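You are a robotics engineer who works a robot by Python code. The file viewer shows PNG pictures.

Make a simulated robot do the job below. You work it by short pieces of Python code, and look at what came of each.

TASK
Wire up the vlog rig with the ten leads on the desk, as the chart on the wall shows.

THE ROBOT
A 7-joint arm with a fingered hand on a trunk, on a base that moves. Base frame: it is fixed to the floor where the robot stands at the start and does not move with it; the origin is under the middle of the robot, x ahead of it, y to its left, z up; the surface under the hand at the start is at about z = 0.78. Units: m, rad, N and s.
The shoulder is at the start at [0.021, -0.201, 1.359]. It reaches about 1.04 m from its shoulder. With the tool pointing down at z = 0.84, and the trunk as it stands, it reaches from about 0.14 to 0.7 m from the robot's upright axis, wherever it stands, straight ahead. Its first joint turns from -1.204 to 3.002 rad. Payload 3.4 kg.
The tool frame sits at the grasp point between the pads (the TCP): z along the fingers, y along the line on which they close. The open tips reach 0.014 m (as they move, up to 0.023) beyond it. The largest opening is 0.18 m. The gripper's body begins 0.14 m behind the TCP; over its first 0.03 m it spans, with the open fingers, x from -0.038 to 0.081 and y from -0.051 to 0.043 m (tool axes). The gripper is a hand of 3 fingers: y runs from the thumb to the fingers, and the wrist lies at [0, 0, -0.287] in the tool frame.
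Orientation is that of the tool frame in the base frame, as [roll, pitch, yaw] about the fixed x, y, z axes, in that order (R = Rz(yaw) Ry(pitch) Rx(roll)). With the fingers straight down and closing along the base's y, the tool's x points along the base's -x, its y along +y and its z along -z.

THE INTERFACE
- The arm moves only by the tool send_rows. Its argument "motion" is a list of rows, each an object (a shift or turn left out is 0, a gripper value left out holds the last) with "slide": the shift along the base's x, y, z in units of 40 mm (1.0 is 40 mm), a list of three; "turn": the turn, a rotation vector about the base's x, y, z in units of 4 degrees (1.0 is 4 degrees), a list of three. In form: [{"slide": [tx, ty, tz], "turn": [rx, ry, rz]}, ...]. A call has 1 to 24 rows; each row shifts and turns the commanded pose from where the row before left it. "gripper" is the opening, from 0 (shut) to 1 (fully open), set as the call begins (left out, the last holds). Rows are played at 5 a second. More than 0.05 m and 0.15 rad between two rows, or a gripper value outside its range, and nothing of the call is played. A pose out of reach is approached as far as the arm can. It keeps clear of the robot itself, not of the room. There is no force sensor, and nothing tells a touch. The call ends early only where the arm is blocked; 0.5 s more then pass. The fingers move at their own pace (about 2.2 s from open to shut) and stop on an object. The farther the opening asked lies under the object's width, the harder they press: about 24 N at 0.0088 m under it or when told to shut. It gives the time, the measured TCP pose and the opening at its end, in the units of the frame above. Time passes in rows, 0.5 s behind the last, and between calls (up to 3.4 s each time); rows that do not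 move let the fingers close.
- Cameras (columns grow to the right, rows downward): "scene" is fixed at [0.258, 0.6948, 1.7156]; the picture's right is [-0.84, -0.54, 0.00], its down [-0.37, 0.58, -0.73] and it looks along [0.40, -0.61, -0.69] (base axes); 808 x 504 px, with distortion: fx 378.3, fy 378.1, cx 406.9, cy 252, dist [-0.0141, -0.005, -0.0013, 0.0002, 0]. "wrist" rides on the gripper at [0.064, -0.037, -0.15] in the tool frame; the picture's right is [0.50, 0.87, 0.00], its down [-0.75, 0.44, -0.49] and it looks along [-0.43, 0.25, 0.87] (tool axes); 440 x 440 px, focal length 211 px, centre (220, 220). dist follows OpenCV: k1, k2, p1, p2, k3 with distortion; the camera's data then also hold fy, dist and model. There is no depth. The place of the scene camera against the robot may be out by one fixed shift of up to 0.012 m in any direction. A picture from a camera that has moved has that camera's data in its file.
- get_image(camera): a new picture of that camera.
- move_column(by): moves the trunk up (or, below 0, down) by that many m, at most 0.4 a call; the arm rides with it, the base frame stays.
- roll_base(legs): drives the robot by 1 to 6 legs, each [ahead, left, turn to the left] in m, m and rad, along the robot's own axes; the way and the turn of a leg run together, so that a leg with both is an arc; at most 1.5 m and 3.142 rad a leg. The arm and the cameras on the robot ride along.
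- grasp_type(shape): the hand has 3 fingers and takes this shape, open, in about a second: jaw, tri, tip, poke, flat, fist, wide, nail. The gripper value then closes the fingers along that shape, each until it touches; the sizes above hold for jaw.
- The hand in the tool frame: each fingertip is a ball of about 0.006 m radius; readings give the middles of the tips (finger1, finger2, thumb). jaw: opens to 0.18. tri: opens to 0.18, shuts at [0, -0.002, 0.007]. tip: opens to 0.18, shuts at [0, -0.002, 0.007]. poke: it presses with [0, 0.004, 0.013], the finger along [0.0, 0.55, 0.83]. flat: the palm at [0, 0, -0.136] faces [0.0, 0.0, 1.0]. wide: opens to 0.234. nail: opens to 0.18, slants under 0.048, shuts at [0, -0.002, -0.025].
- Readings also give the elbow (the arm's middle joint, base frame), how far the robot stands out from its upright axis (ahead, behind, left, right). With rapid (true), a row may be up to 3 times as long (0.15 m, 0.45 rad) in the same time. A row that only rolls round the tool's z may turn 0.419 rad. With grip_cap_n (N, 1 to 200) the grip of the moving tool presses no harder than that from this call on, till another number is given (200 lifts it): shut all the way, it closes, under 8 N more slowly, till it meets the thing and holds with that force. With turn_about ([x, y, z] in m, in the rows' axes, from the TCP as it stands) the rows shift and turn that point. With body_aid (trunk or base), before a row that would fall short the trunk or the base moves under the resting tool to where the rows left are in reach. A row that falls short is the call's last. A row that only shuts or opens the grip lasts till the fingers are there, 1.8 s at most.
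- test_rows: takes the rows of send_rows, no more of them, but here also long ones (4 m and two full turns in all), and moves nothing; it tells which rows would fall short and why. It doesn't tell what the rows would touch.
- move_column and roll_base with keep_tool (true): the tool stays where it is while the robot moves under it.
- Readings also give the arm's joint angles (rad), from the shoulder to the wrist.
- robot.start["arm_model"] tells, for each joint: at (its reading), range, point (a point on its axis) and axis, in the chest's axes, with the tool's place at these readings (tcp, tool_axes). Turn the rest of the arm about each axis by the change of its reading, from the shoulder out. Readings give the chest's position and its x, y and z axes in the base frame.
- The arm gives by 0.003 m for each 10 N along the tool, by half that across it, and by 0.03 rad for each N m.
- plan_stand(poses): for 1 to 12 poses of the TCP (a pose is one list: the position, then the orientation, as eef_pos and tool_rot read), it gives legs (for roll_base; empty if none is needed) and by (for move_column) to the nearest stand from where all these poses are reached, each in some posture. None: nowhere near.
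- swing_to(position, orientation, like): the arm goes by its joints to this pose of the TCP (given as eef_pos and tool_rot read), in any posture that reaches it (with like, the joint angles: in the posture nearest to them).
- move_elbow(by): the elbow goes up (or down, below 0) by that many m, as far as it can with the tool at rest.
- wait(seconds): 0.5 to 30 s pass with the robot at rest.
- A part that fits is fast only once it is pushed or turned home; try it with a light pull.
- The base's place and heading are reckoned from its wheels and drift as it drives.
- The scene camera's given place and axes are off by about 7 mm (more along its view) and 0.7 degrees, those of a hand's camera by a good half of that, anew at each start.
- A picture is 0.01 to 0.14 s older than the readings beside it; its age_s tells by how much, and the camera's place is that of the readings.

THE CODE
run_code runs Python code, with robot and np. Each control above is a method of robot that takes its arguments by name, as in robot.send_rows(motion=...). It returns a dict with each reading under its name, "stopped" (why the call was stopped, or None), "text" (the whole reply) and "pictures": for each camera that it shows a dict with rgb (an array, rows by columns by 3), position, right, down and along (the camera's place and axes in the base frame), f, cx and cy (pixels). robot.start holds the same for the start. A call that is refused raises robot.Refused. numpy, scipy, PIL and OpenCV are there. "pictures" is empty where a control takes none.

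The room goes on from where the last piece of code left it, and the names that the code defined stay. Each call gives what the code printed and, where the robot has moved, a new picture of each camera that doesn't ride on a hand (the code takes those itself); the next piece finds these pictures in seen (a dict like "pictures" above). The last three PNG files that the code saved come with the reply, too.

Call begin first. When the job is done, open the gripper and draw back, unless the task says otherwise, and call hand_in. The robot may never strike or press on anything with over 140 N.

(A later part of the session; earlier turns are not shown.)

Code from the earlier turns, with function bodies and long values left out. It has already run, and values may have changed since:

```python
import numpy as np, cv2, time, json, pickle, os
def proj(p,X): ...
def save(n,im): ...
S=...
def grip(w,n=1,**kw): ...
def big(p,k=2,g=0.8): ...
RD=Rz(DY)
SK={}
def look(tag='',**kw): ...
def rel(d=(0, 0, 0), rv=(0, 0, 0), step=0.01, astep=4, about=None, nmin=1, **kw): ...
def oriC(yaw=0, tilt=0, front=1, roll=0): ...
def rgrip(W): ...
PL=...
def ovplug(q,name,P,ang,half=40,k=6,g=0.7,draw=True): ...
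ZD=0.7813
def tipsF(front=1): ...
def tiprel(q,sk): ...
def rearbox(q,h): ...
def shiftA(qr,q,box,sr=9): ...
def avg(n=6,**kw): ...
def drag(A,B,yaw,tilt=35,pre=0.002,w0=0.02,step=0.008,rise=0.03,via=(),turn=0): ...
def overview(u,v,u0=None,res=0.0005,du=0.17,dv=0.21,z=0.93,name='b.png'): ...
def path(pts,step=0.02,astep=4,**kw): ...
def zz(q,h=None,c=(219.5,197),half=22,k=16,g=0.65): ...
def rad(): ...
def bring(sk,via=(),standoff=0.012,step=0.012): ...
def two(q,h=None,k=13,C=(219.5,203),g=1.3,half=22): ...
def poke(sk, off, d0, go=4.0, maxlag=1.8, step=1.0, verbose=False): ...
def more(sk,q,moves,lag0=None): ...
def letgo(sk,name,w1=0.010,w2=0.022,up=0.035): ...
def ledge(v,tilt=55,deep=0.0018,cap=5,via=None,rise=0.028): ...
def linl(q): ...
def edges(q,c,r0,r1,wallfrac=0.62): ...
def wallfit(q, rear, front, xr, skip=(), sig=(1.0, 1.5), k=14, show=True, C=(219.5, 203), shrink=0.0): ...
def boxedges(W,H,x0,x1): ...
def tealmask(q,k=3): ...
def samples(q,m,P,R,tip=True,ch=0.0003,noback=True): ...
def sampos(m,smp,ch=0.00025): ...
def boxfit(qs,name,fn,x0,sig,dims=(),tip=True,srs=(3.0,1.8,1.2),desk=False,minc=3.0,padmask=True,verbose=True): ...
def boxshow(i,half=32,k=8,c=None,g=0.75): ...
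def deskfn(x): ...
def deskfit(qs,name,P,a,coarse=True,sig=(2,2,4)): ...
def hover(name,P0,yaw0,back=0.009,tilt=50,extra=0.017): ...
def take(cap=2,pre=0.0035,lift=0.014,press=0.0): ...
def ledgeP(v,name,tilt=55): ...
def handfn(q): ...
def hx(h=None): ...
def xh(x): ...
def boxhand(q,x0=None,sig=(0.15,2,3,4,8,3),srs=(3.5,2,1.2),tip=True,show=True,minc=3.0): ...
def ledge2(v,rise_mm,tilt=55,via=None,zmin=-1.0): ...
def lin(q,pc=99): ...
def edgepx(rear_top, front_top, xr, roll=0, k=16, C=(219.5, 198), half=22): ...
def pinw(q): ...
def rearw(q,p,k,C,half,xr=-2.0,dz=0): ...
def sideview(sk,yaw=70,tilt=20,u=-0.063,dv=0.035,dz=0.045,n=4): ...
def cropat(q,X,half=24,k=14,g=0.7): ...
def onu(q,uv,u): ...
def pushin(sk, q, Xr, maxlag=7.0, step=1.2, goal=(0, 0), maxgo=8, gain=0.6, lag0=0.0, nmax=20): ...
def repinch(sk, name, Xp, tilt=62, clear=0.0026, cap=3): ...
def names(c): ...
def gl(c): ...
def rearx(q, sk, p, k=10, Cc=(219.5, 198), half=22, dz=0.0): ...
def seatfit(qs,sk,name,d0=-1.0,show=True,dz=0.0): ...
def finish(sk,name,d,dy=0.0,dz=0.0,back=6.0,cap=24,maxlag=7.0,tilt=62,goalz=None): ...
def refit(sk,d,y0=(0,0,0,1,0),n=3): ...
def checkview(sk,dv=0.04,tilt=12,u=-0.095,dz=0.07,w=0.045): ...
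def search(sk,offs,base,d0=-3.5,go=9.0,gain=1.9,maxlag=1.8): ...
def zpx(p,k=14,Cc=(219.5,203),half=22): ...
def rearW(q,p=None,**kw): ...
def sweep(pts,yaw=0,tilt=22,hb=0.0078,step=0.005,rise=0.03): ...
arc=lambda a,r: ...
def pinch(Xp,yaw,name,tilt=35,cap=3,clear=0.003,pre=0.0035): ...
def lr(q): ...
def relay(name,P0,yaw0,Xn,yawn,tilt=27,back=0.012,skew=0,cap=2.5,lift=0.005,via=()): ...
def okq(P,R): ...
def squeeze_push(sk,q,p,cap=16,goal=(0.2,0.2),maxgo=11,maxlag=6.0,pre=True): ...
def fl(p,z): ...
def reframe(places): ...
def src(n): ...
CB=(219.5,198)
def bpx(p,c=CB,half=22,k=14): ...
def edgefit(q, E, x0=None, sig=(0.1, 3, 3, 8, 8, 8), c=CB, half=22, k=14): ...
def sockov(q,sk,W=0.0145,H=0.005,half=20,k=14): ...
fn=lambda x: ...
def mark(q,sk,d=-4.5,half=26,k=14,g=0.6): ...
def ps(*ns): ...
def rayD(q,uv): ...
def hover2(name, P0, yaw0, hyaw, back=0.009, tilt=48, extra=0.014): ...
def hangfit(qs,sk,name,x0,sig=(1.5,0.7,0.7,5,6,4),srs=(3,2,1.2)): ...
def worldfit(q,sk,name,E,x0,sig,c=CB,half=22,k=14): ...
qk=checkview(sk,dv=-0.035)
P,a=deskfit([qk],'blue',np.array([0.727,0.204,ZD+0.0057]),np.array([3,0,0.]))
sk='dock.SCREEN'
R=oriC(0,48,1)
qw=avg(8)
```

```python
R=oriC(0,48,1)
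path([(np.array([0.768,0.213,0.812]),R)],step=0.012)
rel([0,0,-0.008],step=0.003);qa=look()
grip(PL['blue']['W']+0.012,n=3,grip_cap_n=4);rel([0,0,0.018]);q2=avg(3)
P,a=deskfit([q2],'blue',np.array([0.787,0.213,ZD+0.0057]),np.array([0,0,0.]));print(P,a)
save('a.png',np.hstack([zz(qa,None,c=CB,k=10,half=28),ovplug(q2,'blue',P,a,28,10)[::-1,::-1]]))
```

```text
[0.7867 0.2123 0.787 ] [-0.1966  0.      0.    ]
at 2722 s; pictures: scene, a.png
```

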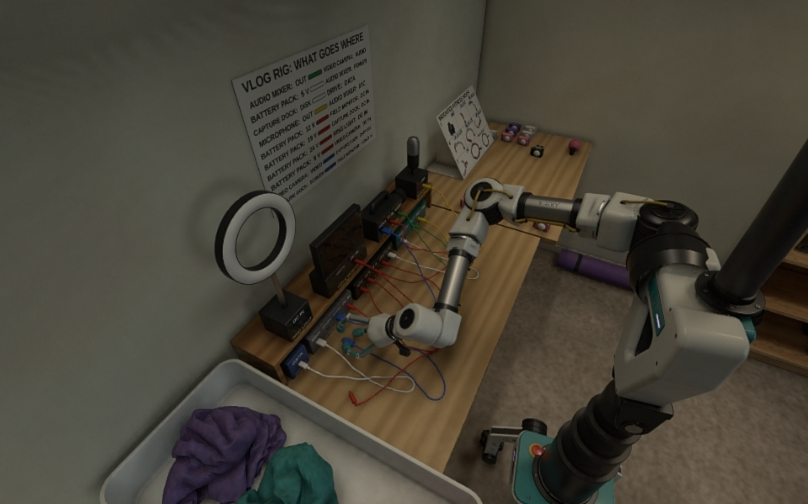

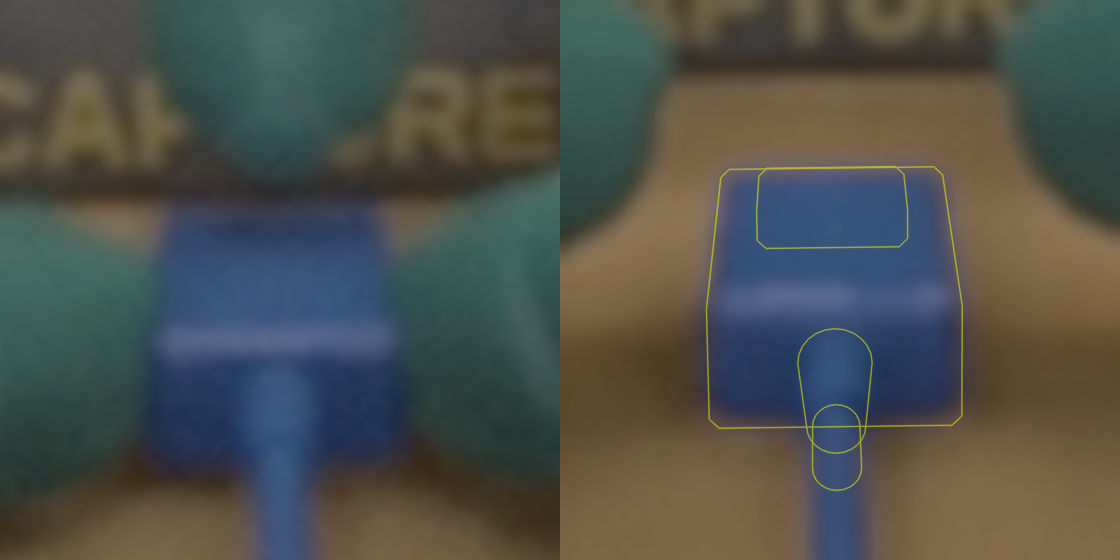

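```python
S.name='blue';S.tilt=48;S.back=0.0055;S.plug=(P,a)
qd=take(cap=3,pre=0.004,cap2=6,lift=0.012)
hb=S.h
path([(np.array([0.772,0.214,0.836]),oriC(0,48,1))],step=0.012)
qw=avg(8);print(tipsF(),S.r['width'])
save('a.png',np.hstack([zz(qw,None,c=CB,k=14,half=22,g=0.6),zz(qw,hb,c=CB,k=14,half=22,g=0.6)]))
```

```text
shut [-0.1  0.2 -1.2] 0.0205 [[-7.5, -16.0, 6.7], [9.9, 0.5, 5.1], [-8.5, 14.3, 7.2]]
 firm [ 0.   0.5 -1.2] 0.0207 [[-7.4, -15.7, 7.2], [10.3, 0.2, 5.8], [-8.5, 14.3, 7.2]]
 lifted [ 0.3 -0.7  9.7] 0.0205 [[-7.4, -15.7, 7.2], [10.3, 0.2, 5.8], [-8.5, 14.3, 7.2]]
 on desk tip [ 28.46   0.24 -12.1 ] rear [ -6.44   0.51 -12.06] ang [-0.44 -0.06  0.08] [0.2 0.8 0. ]
 shift [-0.31 -0.39  0.96]
[[-7.4, -15.7, 7.2], [10.3, 0.2, 5.8], [-8.5, 14.3, 7.2]] 0.0205
at 2729 s; pictures: scene, b.png, a.png
```

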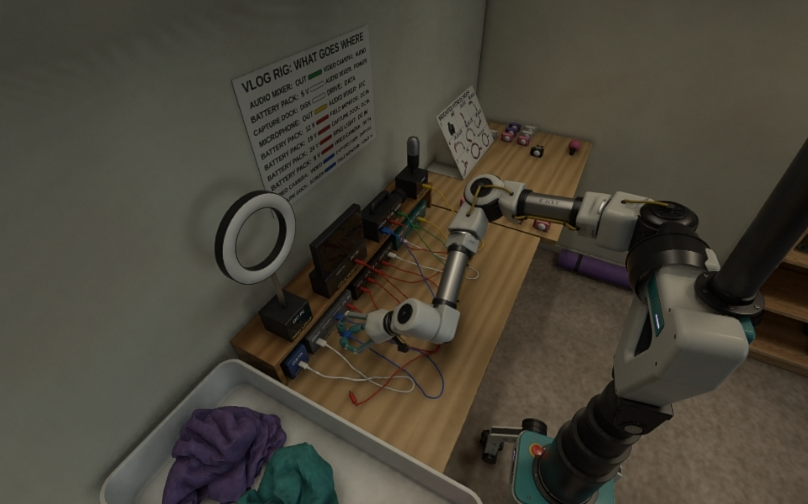

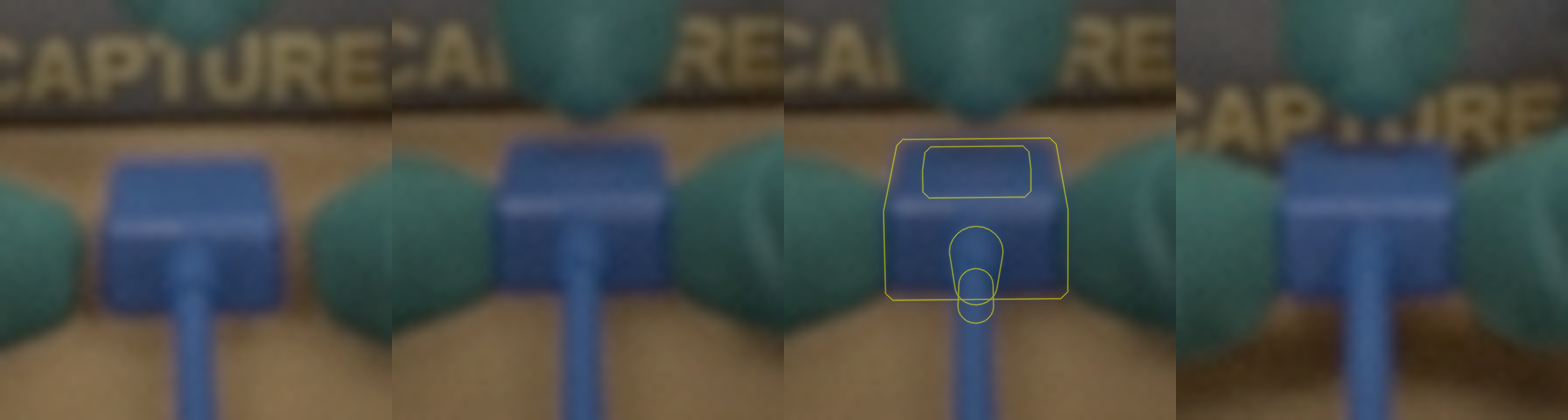

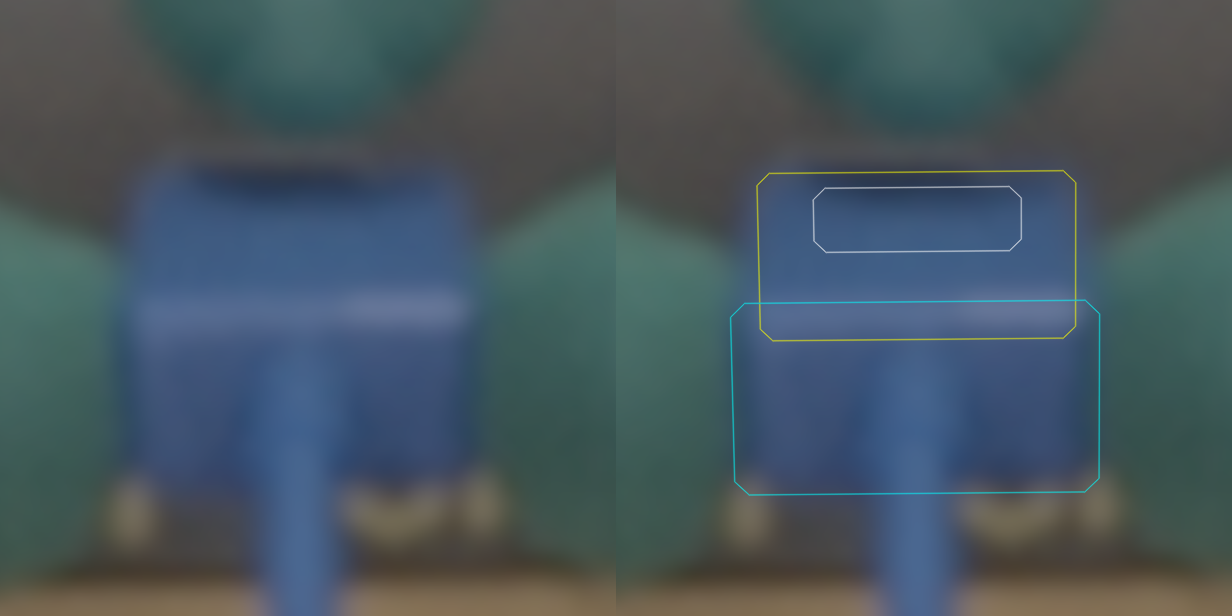

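```python
im=edgefit(qw,dict(rt=[(150,309),(450,306)],rb=[(160,497),(430,494)],lt=[(140,200)],gt=[(468,200)],ft=[(175,164),(430,164)],rl=[(120,420)],rr=[(482,420)]),x0=hx(hb))
qv=bring(sk,[],standoff=0.009)
print(shiftA(qw,qv,rearbox(qw,S.h),7).round(2))
S.lag=0
q,d=poke(sk,(0,0.2),-4,go=7.0,maxlag=1.5)
print(tipsF(),S.r['width'])
save('a.png',np.hstack([zz(q,S.h,c=CB,k=14,half=22),mark(q,sk,-5.5,half=22,k=14)]))
```

```text
tip [ 28.46  -0.21 -11.22] rear [ -6.42   0.44 -12.32] ang [-1.06  1.8  -0.02] infl -0.07 sd [0.1 0.3 0.2 0.9 0.6 0.9 0.1] res [-0.  -0.1  0.1  0.   0.1 -0.1 -0.1  0.1 -0.1  0.1]
  at [array([-8.9 ,  0.53, -0.18]), array([0.03, 0.18, 0.09])] [[-7.4, -15.7, 7.2], [10.3, 0.2, 5.8], [-8.5, 14.3, 7.2]] 0.0205
[-0.   -0.06  0.97]
 poke (0, 0.2) -> [-2.56  0.05 -0.63] lag 1.69 -3.3/0.4(0.0,-0.0) -2.6/0.8(0.1,0.0) -2.6/1.7(-0.0,-0.0)
[[-7.4, -15.7, 7.2], [10.3, 0.2, 5.8], [-8.5, 14.3, 7.2]] 0.0205
at 2733 s; pictures: scene, a.png
```

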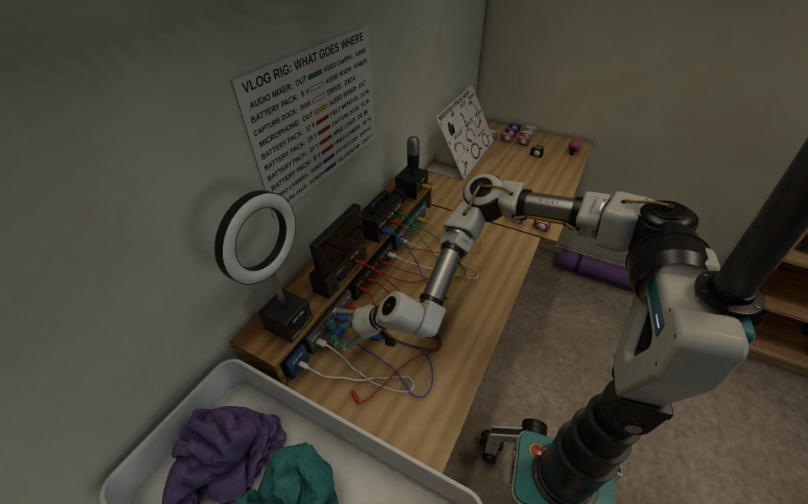

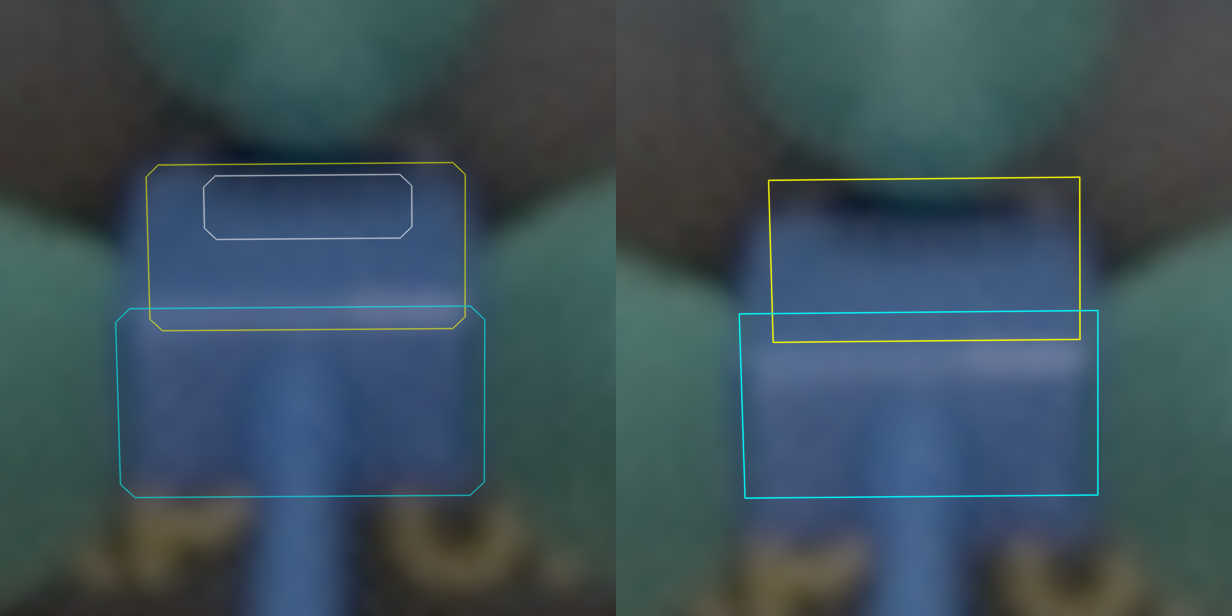

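```python
code='''
def creep(sk,q,off=(0,0.2),to=3.5,maxlag=2.2,step=0.8,nmax=10):
    ref=q;box=rearbox(q,S.h);T,a=tiprel(q,sk);cmd=T[0]+S.lag;L=[]
    for k in range(nmax):
        c=(np.array(off)-T[1:])*0.6;rel(np.r_[step,np.clip(c,-0.6,0.6)]/1000);cmd+=step;q=look();T,a=tiprel(q,sk);sh=shiftA(ref,q,box,5)
        print('  ',T.round(2),'lag %.2f'%(cmd-T[0]),sh.round(2))
        if cmd-T[0]>maxlag or T[0]>to or not np.linalg.norm(sh[:2])<1.8: break
    S.lag=cmd-T[0];return q
'''
open('lib19.py','w').write(code);exec(code)
rel([0,0,0.0008]);q=look();S.lag-=tiprel(q,sk)[0][0]+2.56;print(tiprel(q,sk)[0],S.lag)
q=creep(sk,q,to=3.0,maxlag=2.4)
print(tipsF(),S.r['width'])
save('a.png',np.hstack([zz(q,S.h,c=CB,k=14,half=22),mark(q,sk,-5.5,half=22,k=14)]))
```

```text
[-1.6708  0.4905  1.3584] 0.8034026022075742
   [-1.63  0.41  1.47] lag 1.56 [ 0.   -0.08  0.99]
   [-0.57 -0.54  0.38] lag 1.30 [-0.32 -0.45  0.95]
   [ 0.22 -0.08 -0.39] lag 1.31 [-0.33 -0.74  0.96]
   [0.74 0.2  0.33] lag 1.59 [-0.11 -0.3   0.98]
   [0.78 0.3  0.56] lag 2.35 [-0.5  -0.61  0.95]
   [ 1.14 -0.08  0.23] lag 2.79 [-0.53 -0.46  0.94]
[[-8.9, -14.8, 7.0], [4.9, -0.5, 3.6], [-8.5, 14.3, 7.2]] 0.0196
at 2736 s; pictures: scene, a.png
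```

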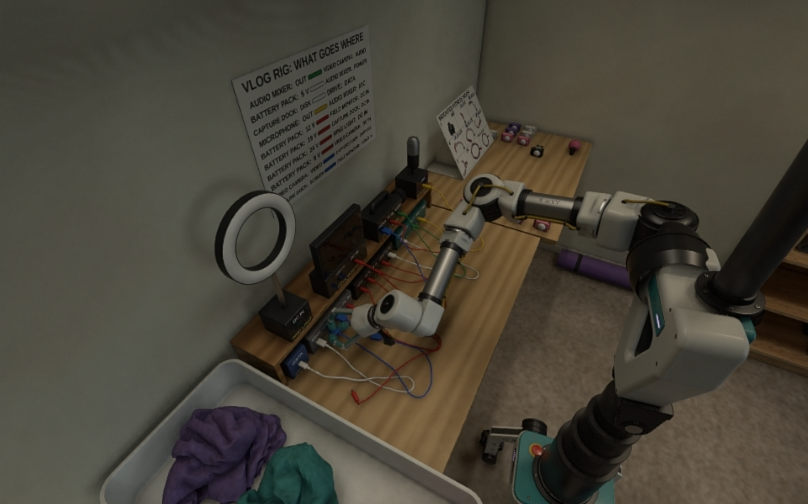

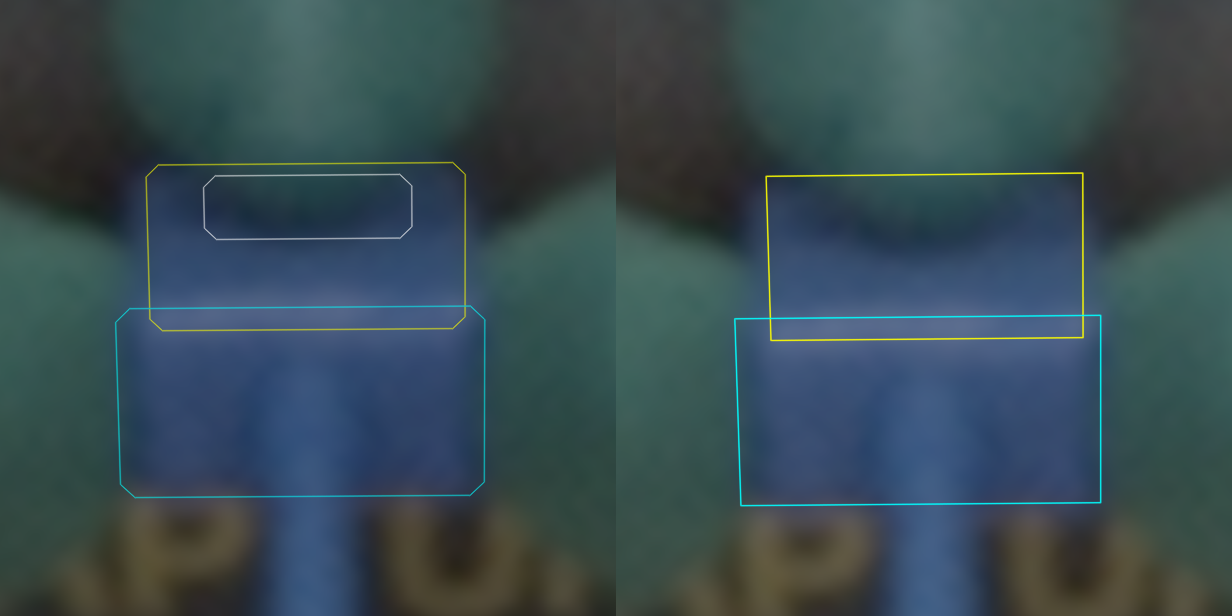

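```python
rel([-0.0022,0,0]);qa=avg(4);S.lag-=2.2
rel([0,0,0.003]);qb=avg(4)
rel([0,0,-0.0036]);qc=avg(4)
box=rearbox(qa,S.h)
for x in (qa,qb,qc): print(tiprel(x,sk)[0].round(2),shiftA(qa,x,box,5).round(2))
print(tipsF(),S.r['width'])
save('a.png',np.hstack([mark(x,sk,-6,half=22,k=12) for x in (qa,qb,qc)]))
```

```text
[ 0.99 -0.27  0.07] [ 0.01 -0.06  1.  ]
[ 0.58 -0.59  2.66] [0.21 0.4  0.94]
[ 0.58  0.26 -0.1 ] [ 0.24 -0.11  0.97]
[[-8.6, -15.8, 7.2], [10.4, -0.7, 5.0], [-8.5, 14.3, 7.2]] 0.0208
at 2738 s; pictures: scene, a.png
```

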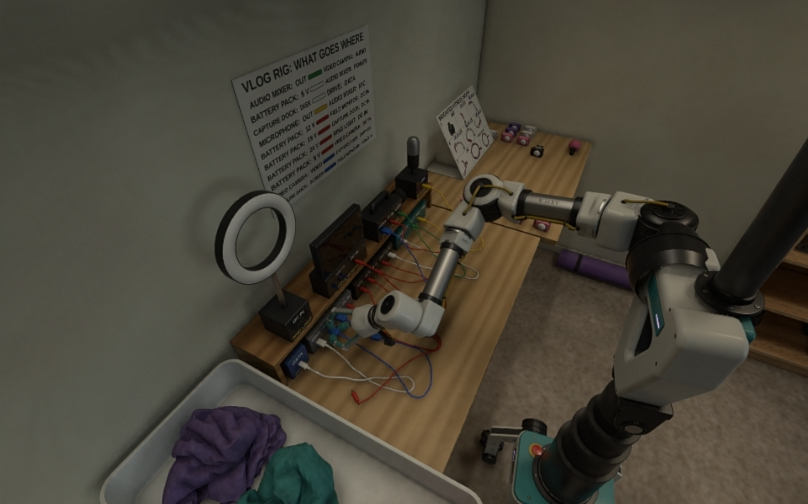

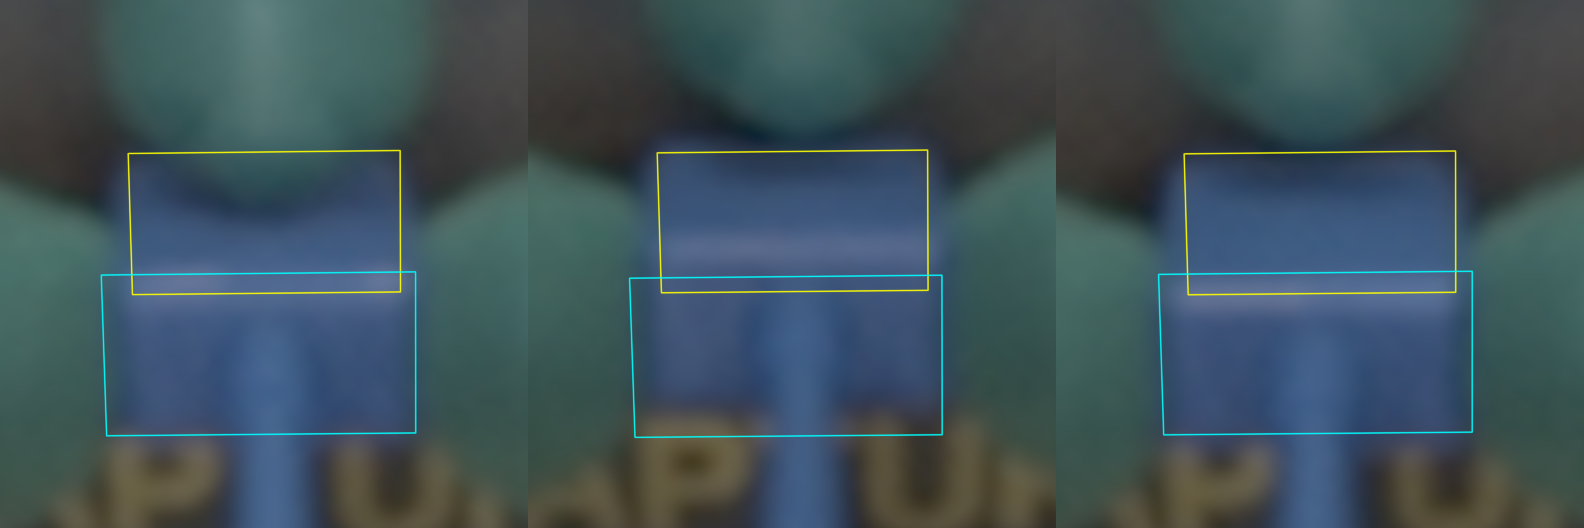

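```python
wg=2*rgrip(PL['blue']['W'])-0.012
rel([0.0008,0,0.001]);qc=avg(2)
grip(max(wg-0.009,0),n=2,grip_cap_n=13);q2=avg(4);print(tipsF(),S.r['width'],shiftA(qc,q2,box,5).round(2),tiprel(q2,sk)[0])
save('a.png',np.hstack([mark(x,sk,-6,half=22,k=14) for x in (qc,q2)]))
```

```text
[[-8.6, -15.8, 7.2], [7.8, -0.3, 4.4], [-8.5, 14.3, 7.2]] 0.02 [0.11 0.1  0.98] [0.6854 0.4682 0.5953]
at 2739 s; pictures: scene, a.png
```

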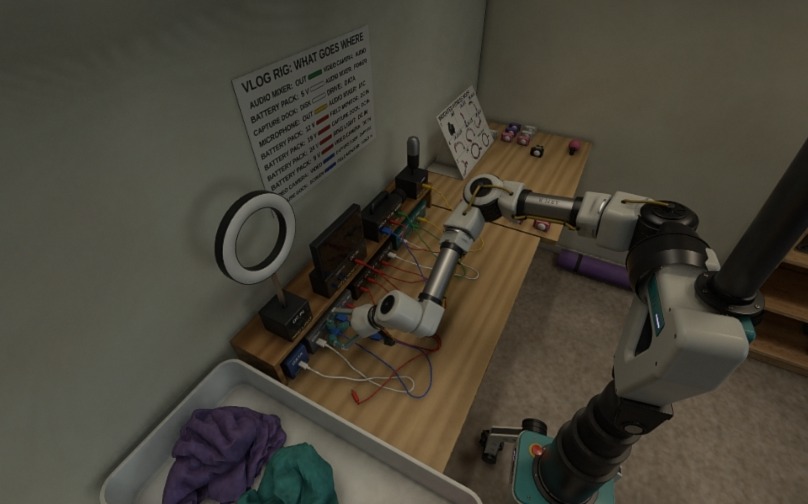

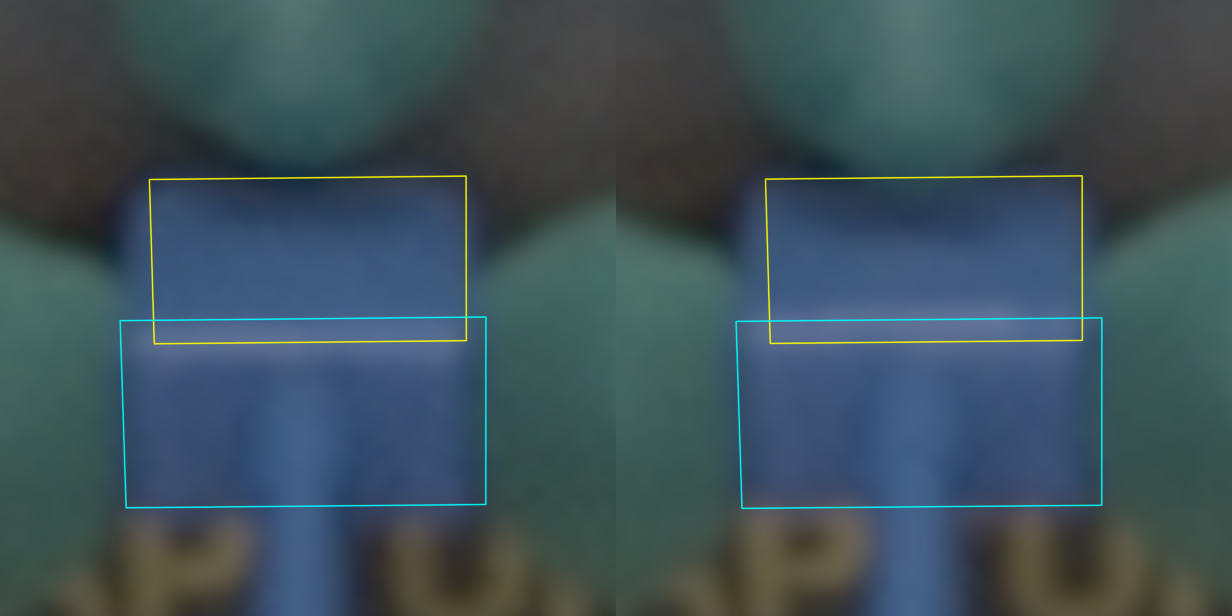

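```python
Xr=SK[sk]+np.array([-32.6,0.3,-0.4])/1000
q=pushin(sk,q2,Xr,maxlag=2.8,step=1.0,goal=(0,0),lag0=0.6,maxgo=3.5,nmax=5)
grip(max(wg-0.010,0),n=1,grip_cap_n=24);q3=avg(3);s=shiftA(q,q3,box,5);print(tipsF(),S.r['width'],s.round(2))
Xr=onu(q3,proj(q,RD@S.Xr)+np.nan_to_num(s[:2]),S.Xr[0]);print((Xr-SK[sk])*1000)
save('a.png',np.hstack([mark(q,sk,-5,half=22,k=14),mark(q3,sk,-5,half=22,k=14)]))
```

```text
rear [-32.15   0.56  -0.45] lag 1.15 adv 0.45 [0.37 0.14 0.96] 0.0188 10
   rear [-31.79   0.08  -0.6 ] lag 1.79 adv 0.36 [ 0.37 -0.19  0.95] 0.0191 10
   rear [-31.2   -0.16  -0.23] lag 2.20 adv 0.59 [-0.33 -0.68  0.95] 0.0186 11
   rear [-30.5   -0.61  -0.41] lag 2.50 adv 0.70 [-0.64 -0.68  0.94] 0.0192 12
   rear [-29.85   0.1   -0.25] lag 2.85 adv 0.65 [-0.46 -0.99  0.94] 0.0193 11
[[-7.7, -14.6, 6.6], [1.8, -0.7, 2.7], [-7.2, 14.1, 7.1]] 0.019 [ 0.47 -0.17  0.96]
[-29.8513   0.5049   0.2343]
at 2743 s; pictures: scene, a.png
```

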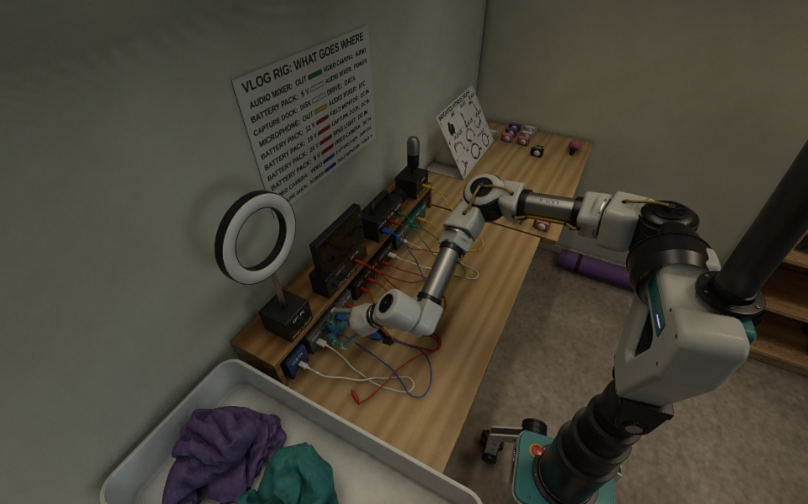

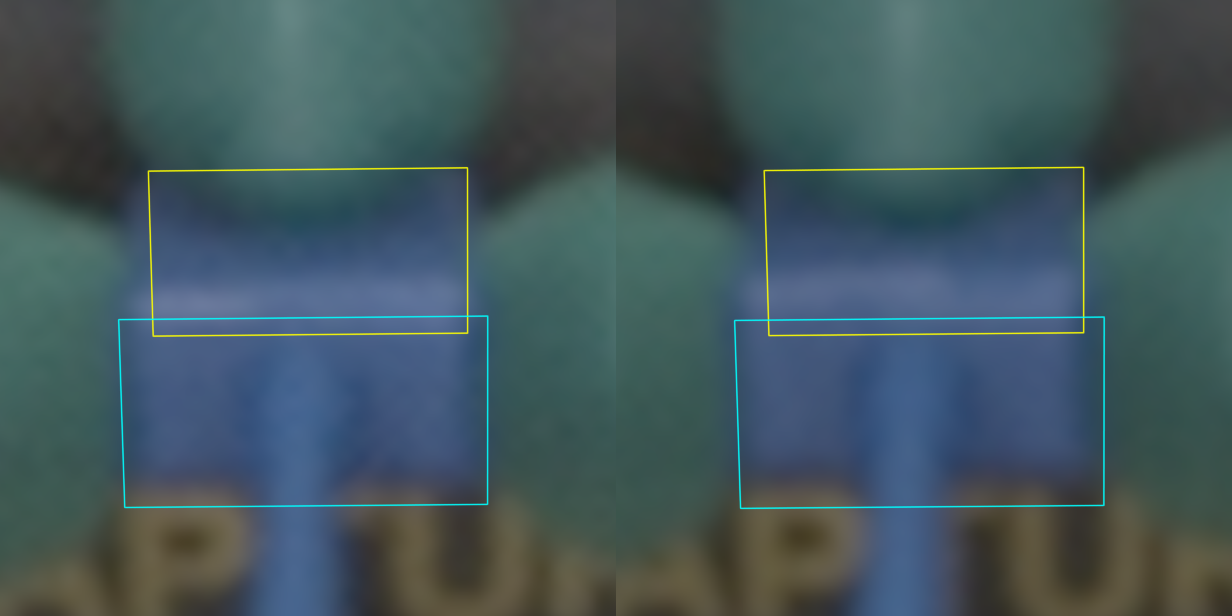

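```python
q=pushin(sk,q3,Xr,maxlag=6.3,step=1.0,goal=(0,-1.0),lag0=S.lag,maxgo=7,nmax=9)
print(tipsF())
save('a.png',np.hstack([mark(q3,sk,-5,half=22,k=14),mark(q,sk,0,half=22,k=14)]))
```

```text
rear [-29.63   0.71   0.06] lag 3.63 adv 0.22 [-0.07  0.02  0.99] 0.0189 11
   rear [-28.89   0.81  -0.83] lag 3.89 adv 0.74 [ 0.08 -0.43  0.97] 0.0202 11
   rear [-28.28   0.44  -1.3 ] lag 4.28 adv 0.61 [ 0.   -0.95  0.97] 0.0202 11
   rear [-27.94   0.01  -0.77] lag 4.94 adv 0.34 [-0.05 -0.77  0.96] 0.0202 11
   rear [-27.63  -0.3   -1.01] lag 5.63 adv 0.30 [-0.12 -1.03  0.97] 0.0206 12
   rear [-24.82  -0.62  -0.98] lag 3.82 adv 2.81 [-0.19 -1.1   0.97] 0.0206 12
   SNAP
[[-7.6, -14.8, 6.6], [-0.0, 1.0, 0.8], [-7.7, 13.6, 5.7]]
at 2747 s; pictures: scene, a.png
```

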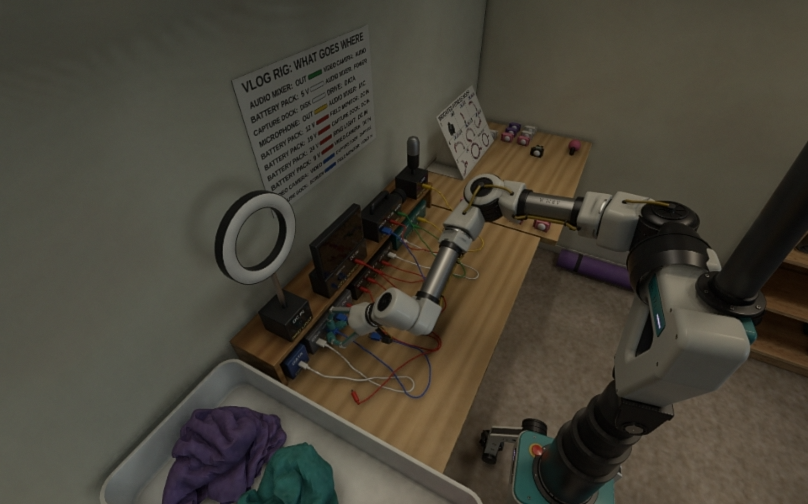

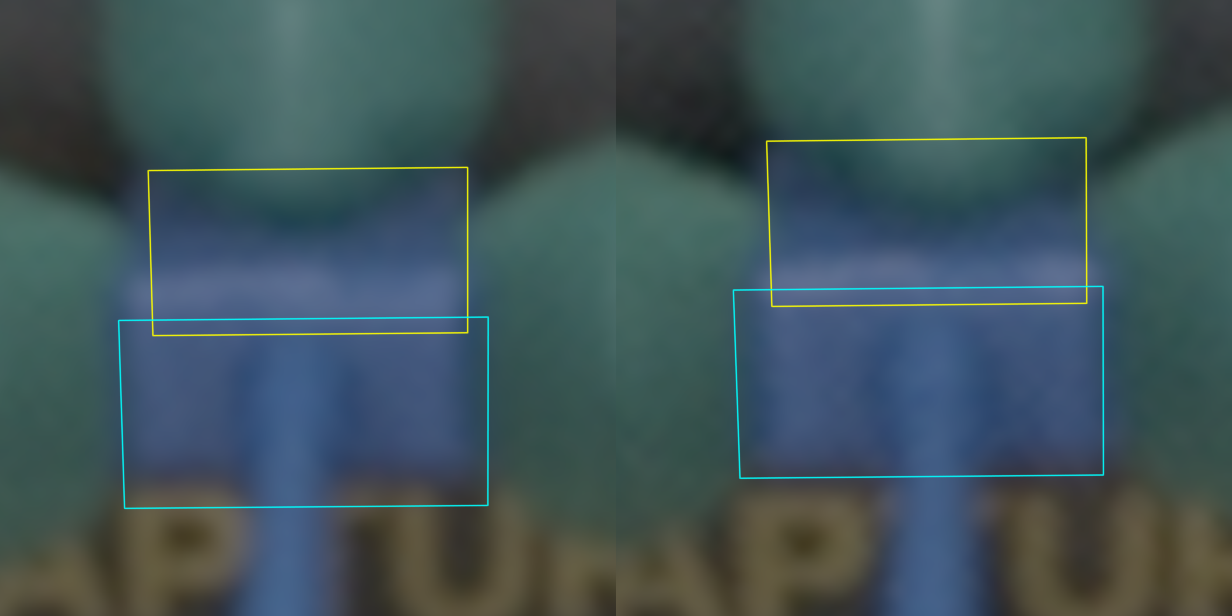

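```python
q=pushin(sk,q,S.Xr,maxlag=5.7,step=1.0,goal=(-0.2,-1.2),lag0=S.lag,maxgo=3,nmax=4)
letgo(sk,'blue',w1=0.008,w2=0.014)
qk=checkview(sk,dv=0.035)
y=seatfit([qk],sk,'blue')
save('a.png',np.hstack([mark(qk,sk,0,half=30,k=12),cv2.resize(np.ascontiguousarray(big(qk,2)[::-1,::-1]),(720,720))]))
```

```text
rear [-24.07  -0.31  -1.24] lag 4.07 adv 0.75 [ 0.34 -0.09  0.98] 0.0203 12
   rear [-23.66  -0.14  -1.67] lag 4.66 adv 0.40 [ 0.25 -0.43  0.96] 0.0204 12
   rear [-23.47   0.01  -2.05] lag 5.47 adv 0.20 [ 0.2  -0.69  0.96] 0.0203 12
   rear [-23.39  -0.01  -2.14] lag 6.39 adv 0.07 [ 0.26 -0.86  0.97] 0.0201 12
 boxfit [-0.42 -0.73 -0.34  3.99] {} sd [0.26 0.18 0.6  0.91] n 102 med 0.58
at 2758 s; pictures: scene, b.png, a.png
```

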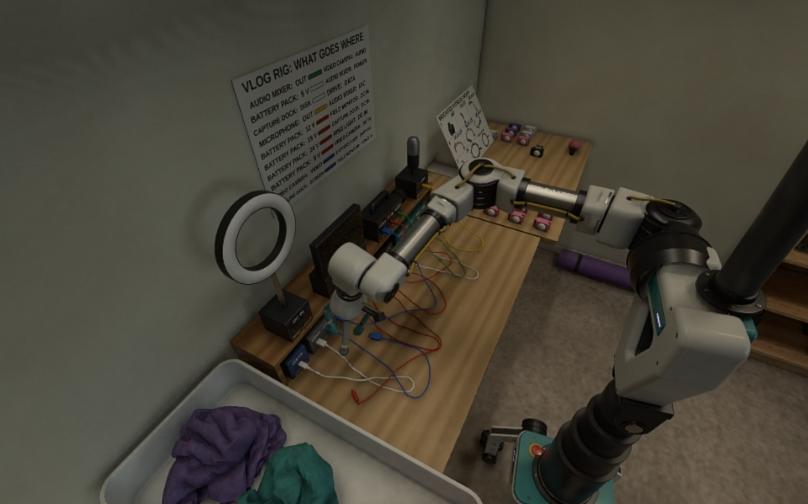

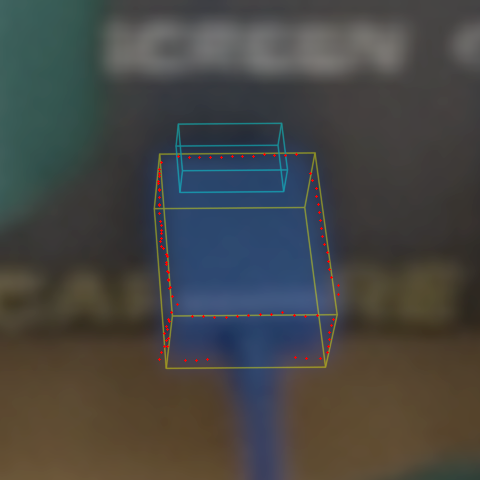

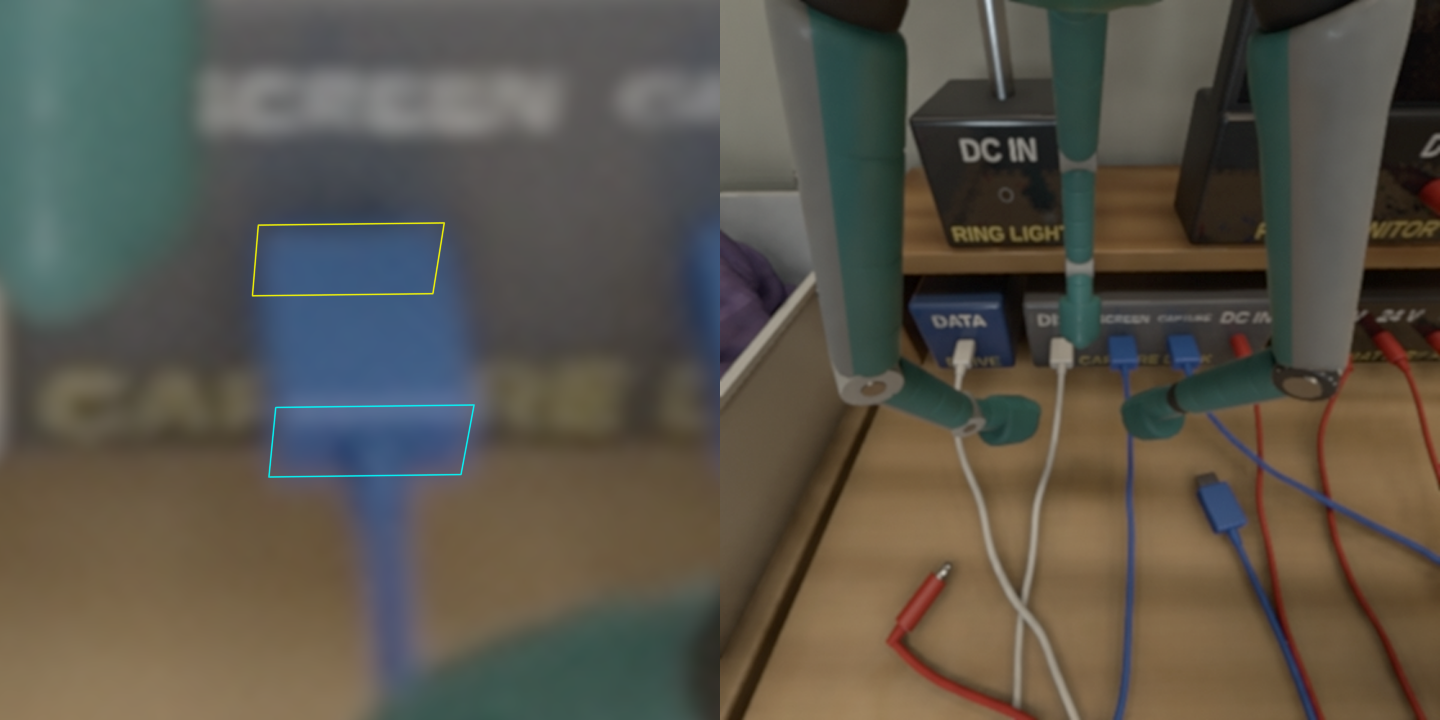

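```python
rel([-0.03,0,0.03])
overview(0.64,0.24,z=0.93)
q=look();save('a.png',np.ascontiguousarray(big(q,2)[::-1,::-1]))
P,a=deskfit([q,qk],'blue',np.array([0.729,0.165,ZD+0.0057]),np.array([10,0,0.]));print(P,a)
```

```text
[0.7277 0.1619 0.787 ] [13.2047  0.      0.    ]
at 2763 s; pictures: scene, b.png, a.png
```

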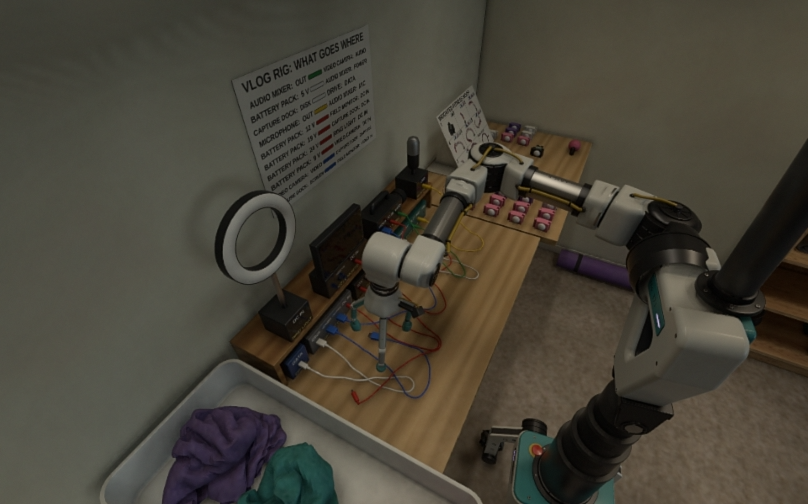

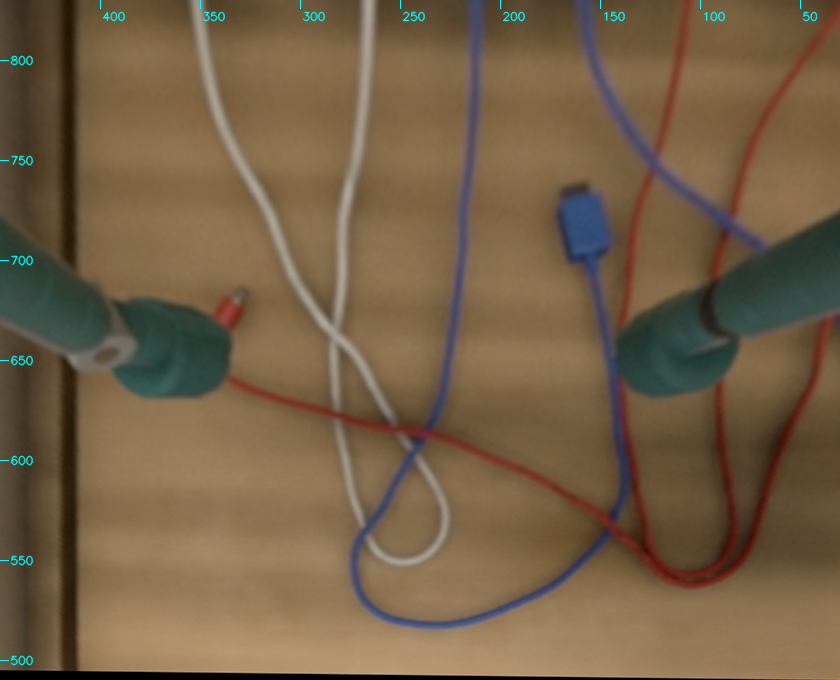

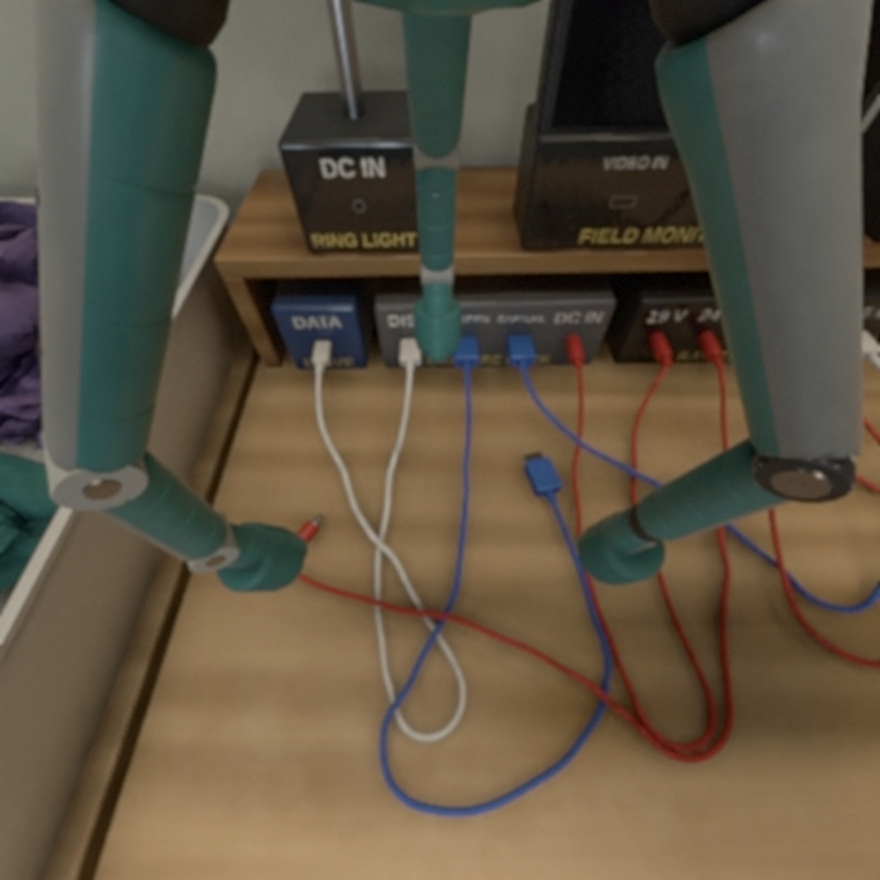

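```python
grip(0.0,n=3,grip_cap_n=3)
sweep([(0.711,0.119),(0.711,0.157)],hb=0.0118,step=0.004)
rel([-0.01,0.01,0.02]);q=look()
P,a=deskfit([q],'blue',np.array([0.728,0.183,ZD+0.0057]),np.array([13,0,0.]));print(P,a)
save('a.png',np.hstack([cv2.resize(np.ascontiguousarray(big(q,2)[::-1,::-1]),(720,720)),ovplug(q,'blue',P,a,45,8)[::-1,::-1]]))
```

```text
end [-0.37  0.26  0.09]
[0.7277 0.1915 0.787 ] [26.0643  0.      0.    ]
at 2778 s; pictures: scene, a.png
```

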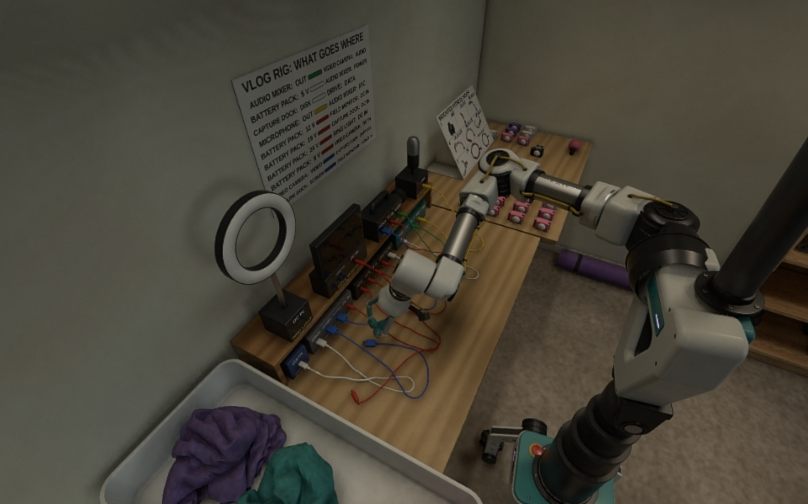

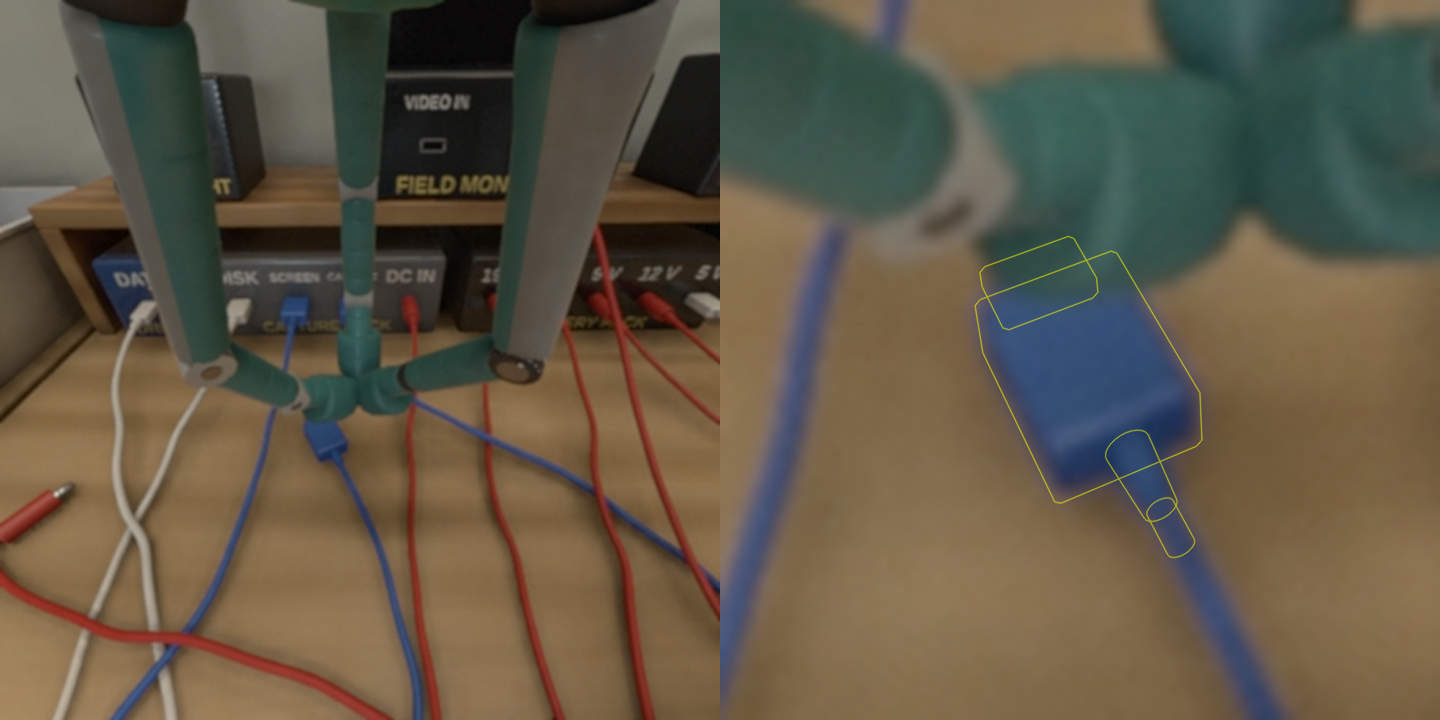

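```python
q1,q2=hover('blue',P[:2],a[0],back=0.0055,tilt=48,extra=0.013)
```

```text
plug [728.  191.7 787. ] [26.5  0.   0. ]
at 2782 s; pictures: scene, a.png
```

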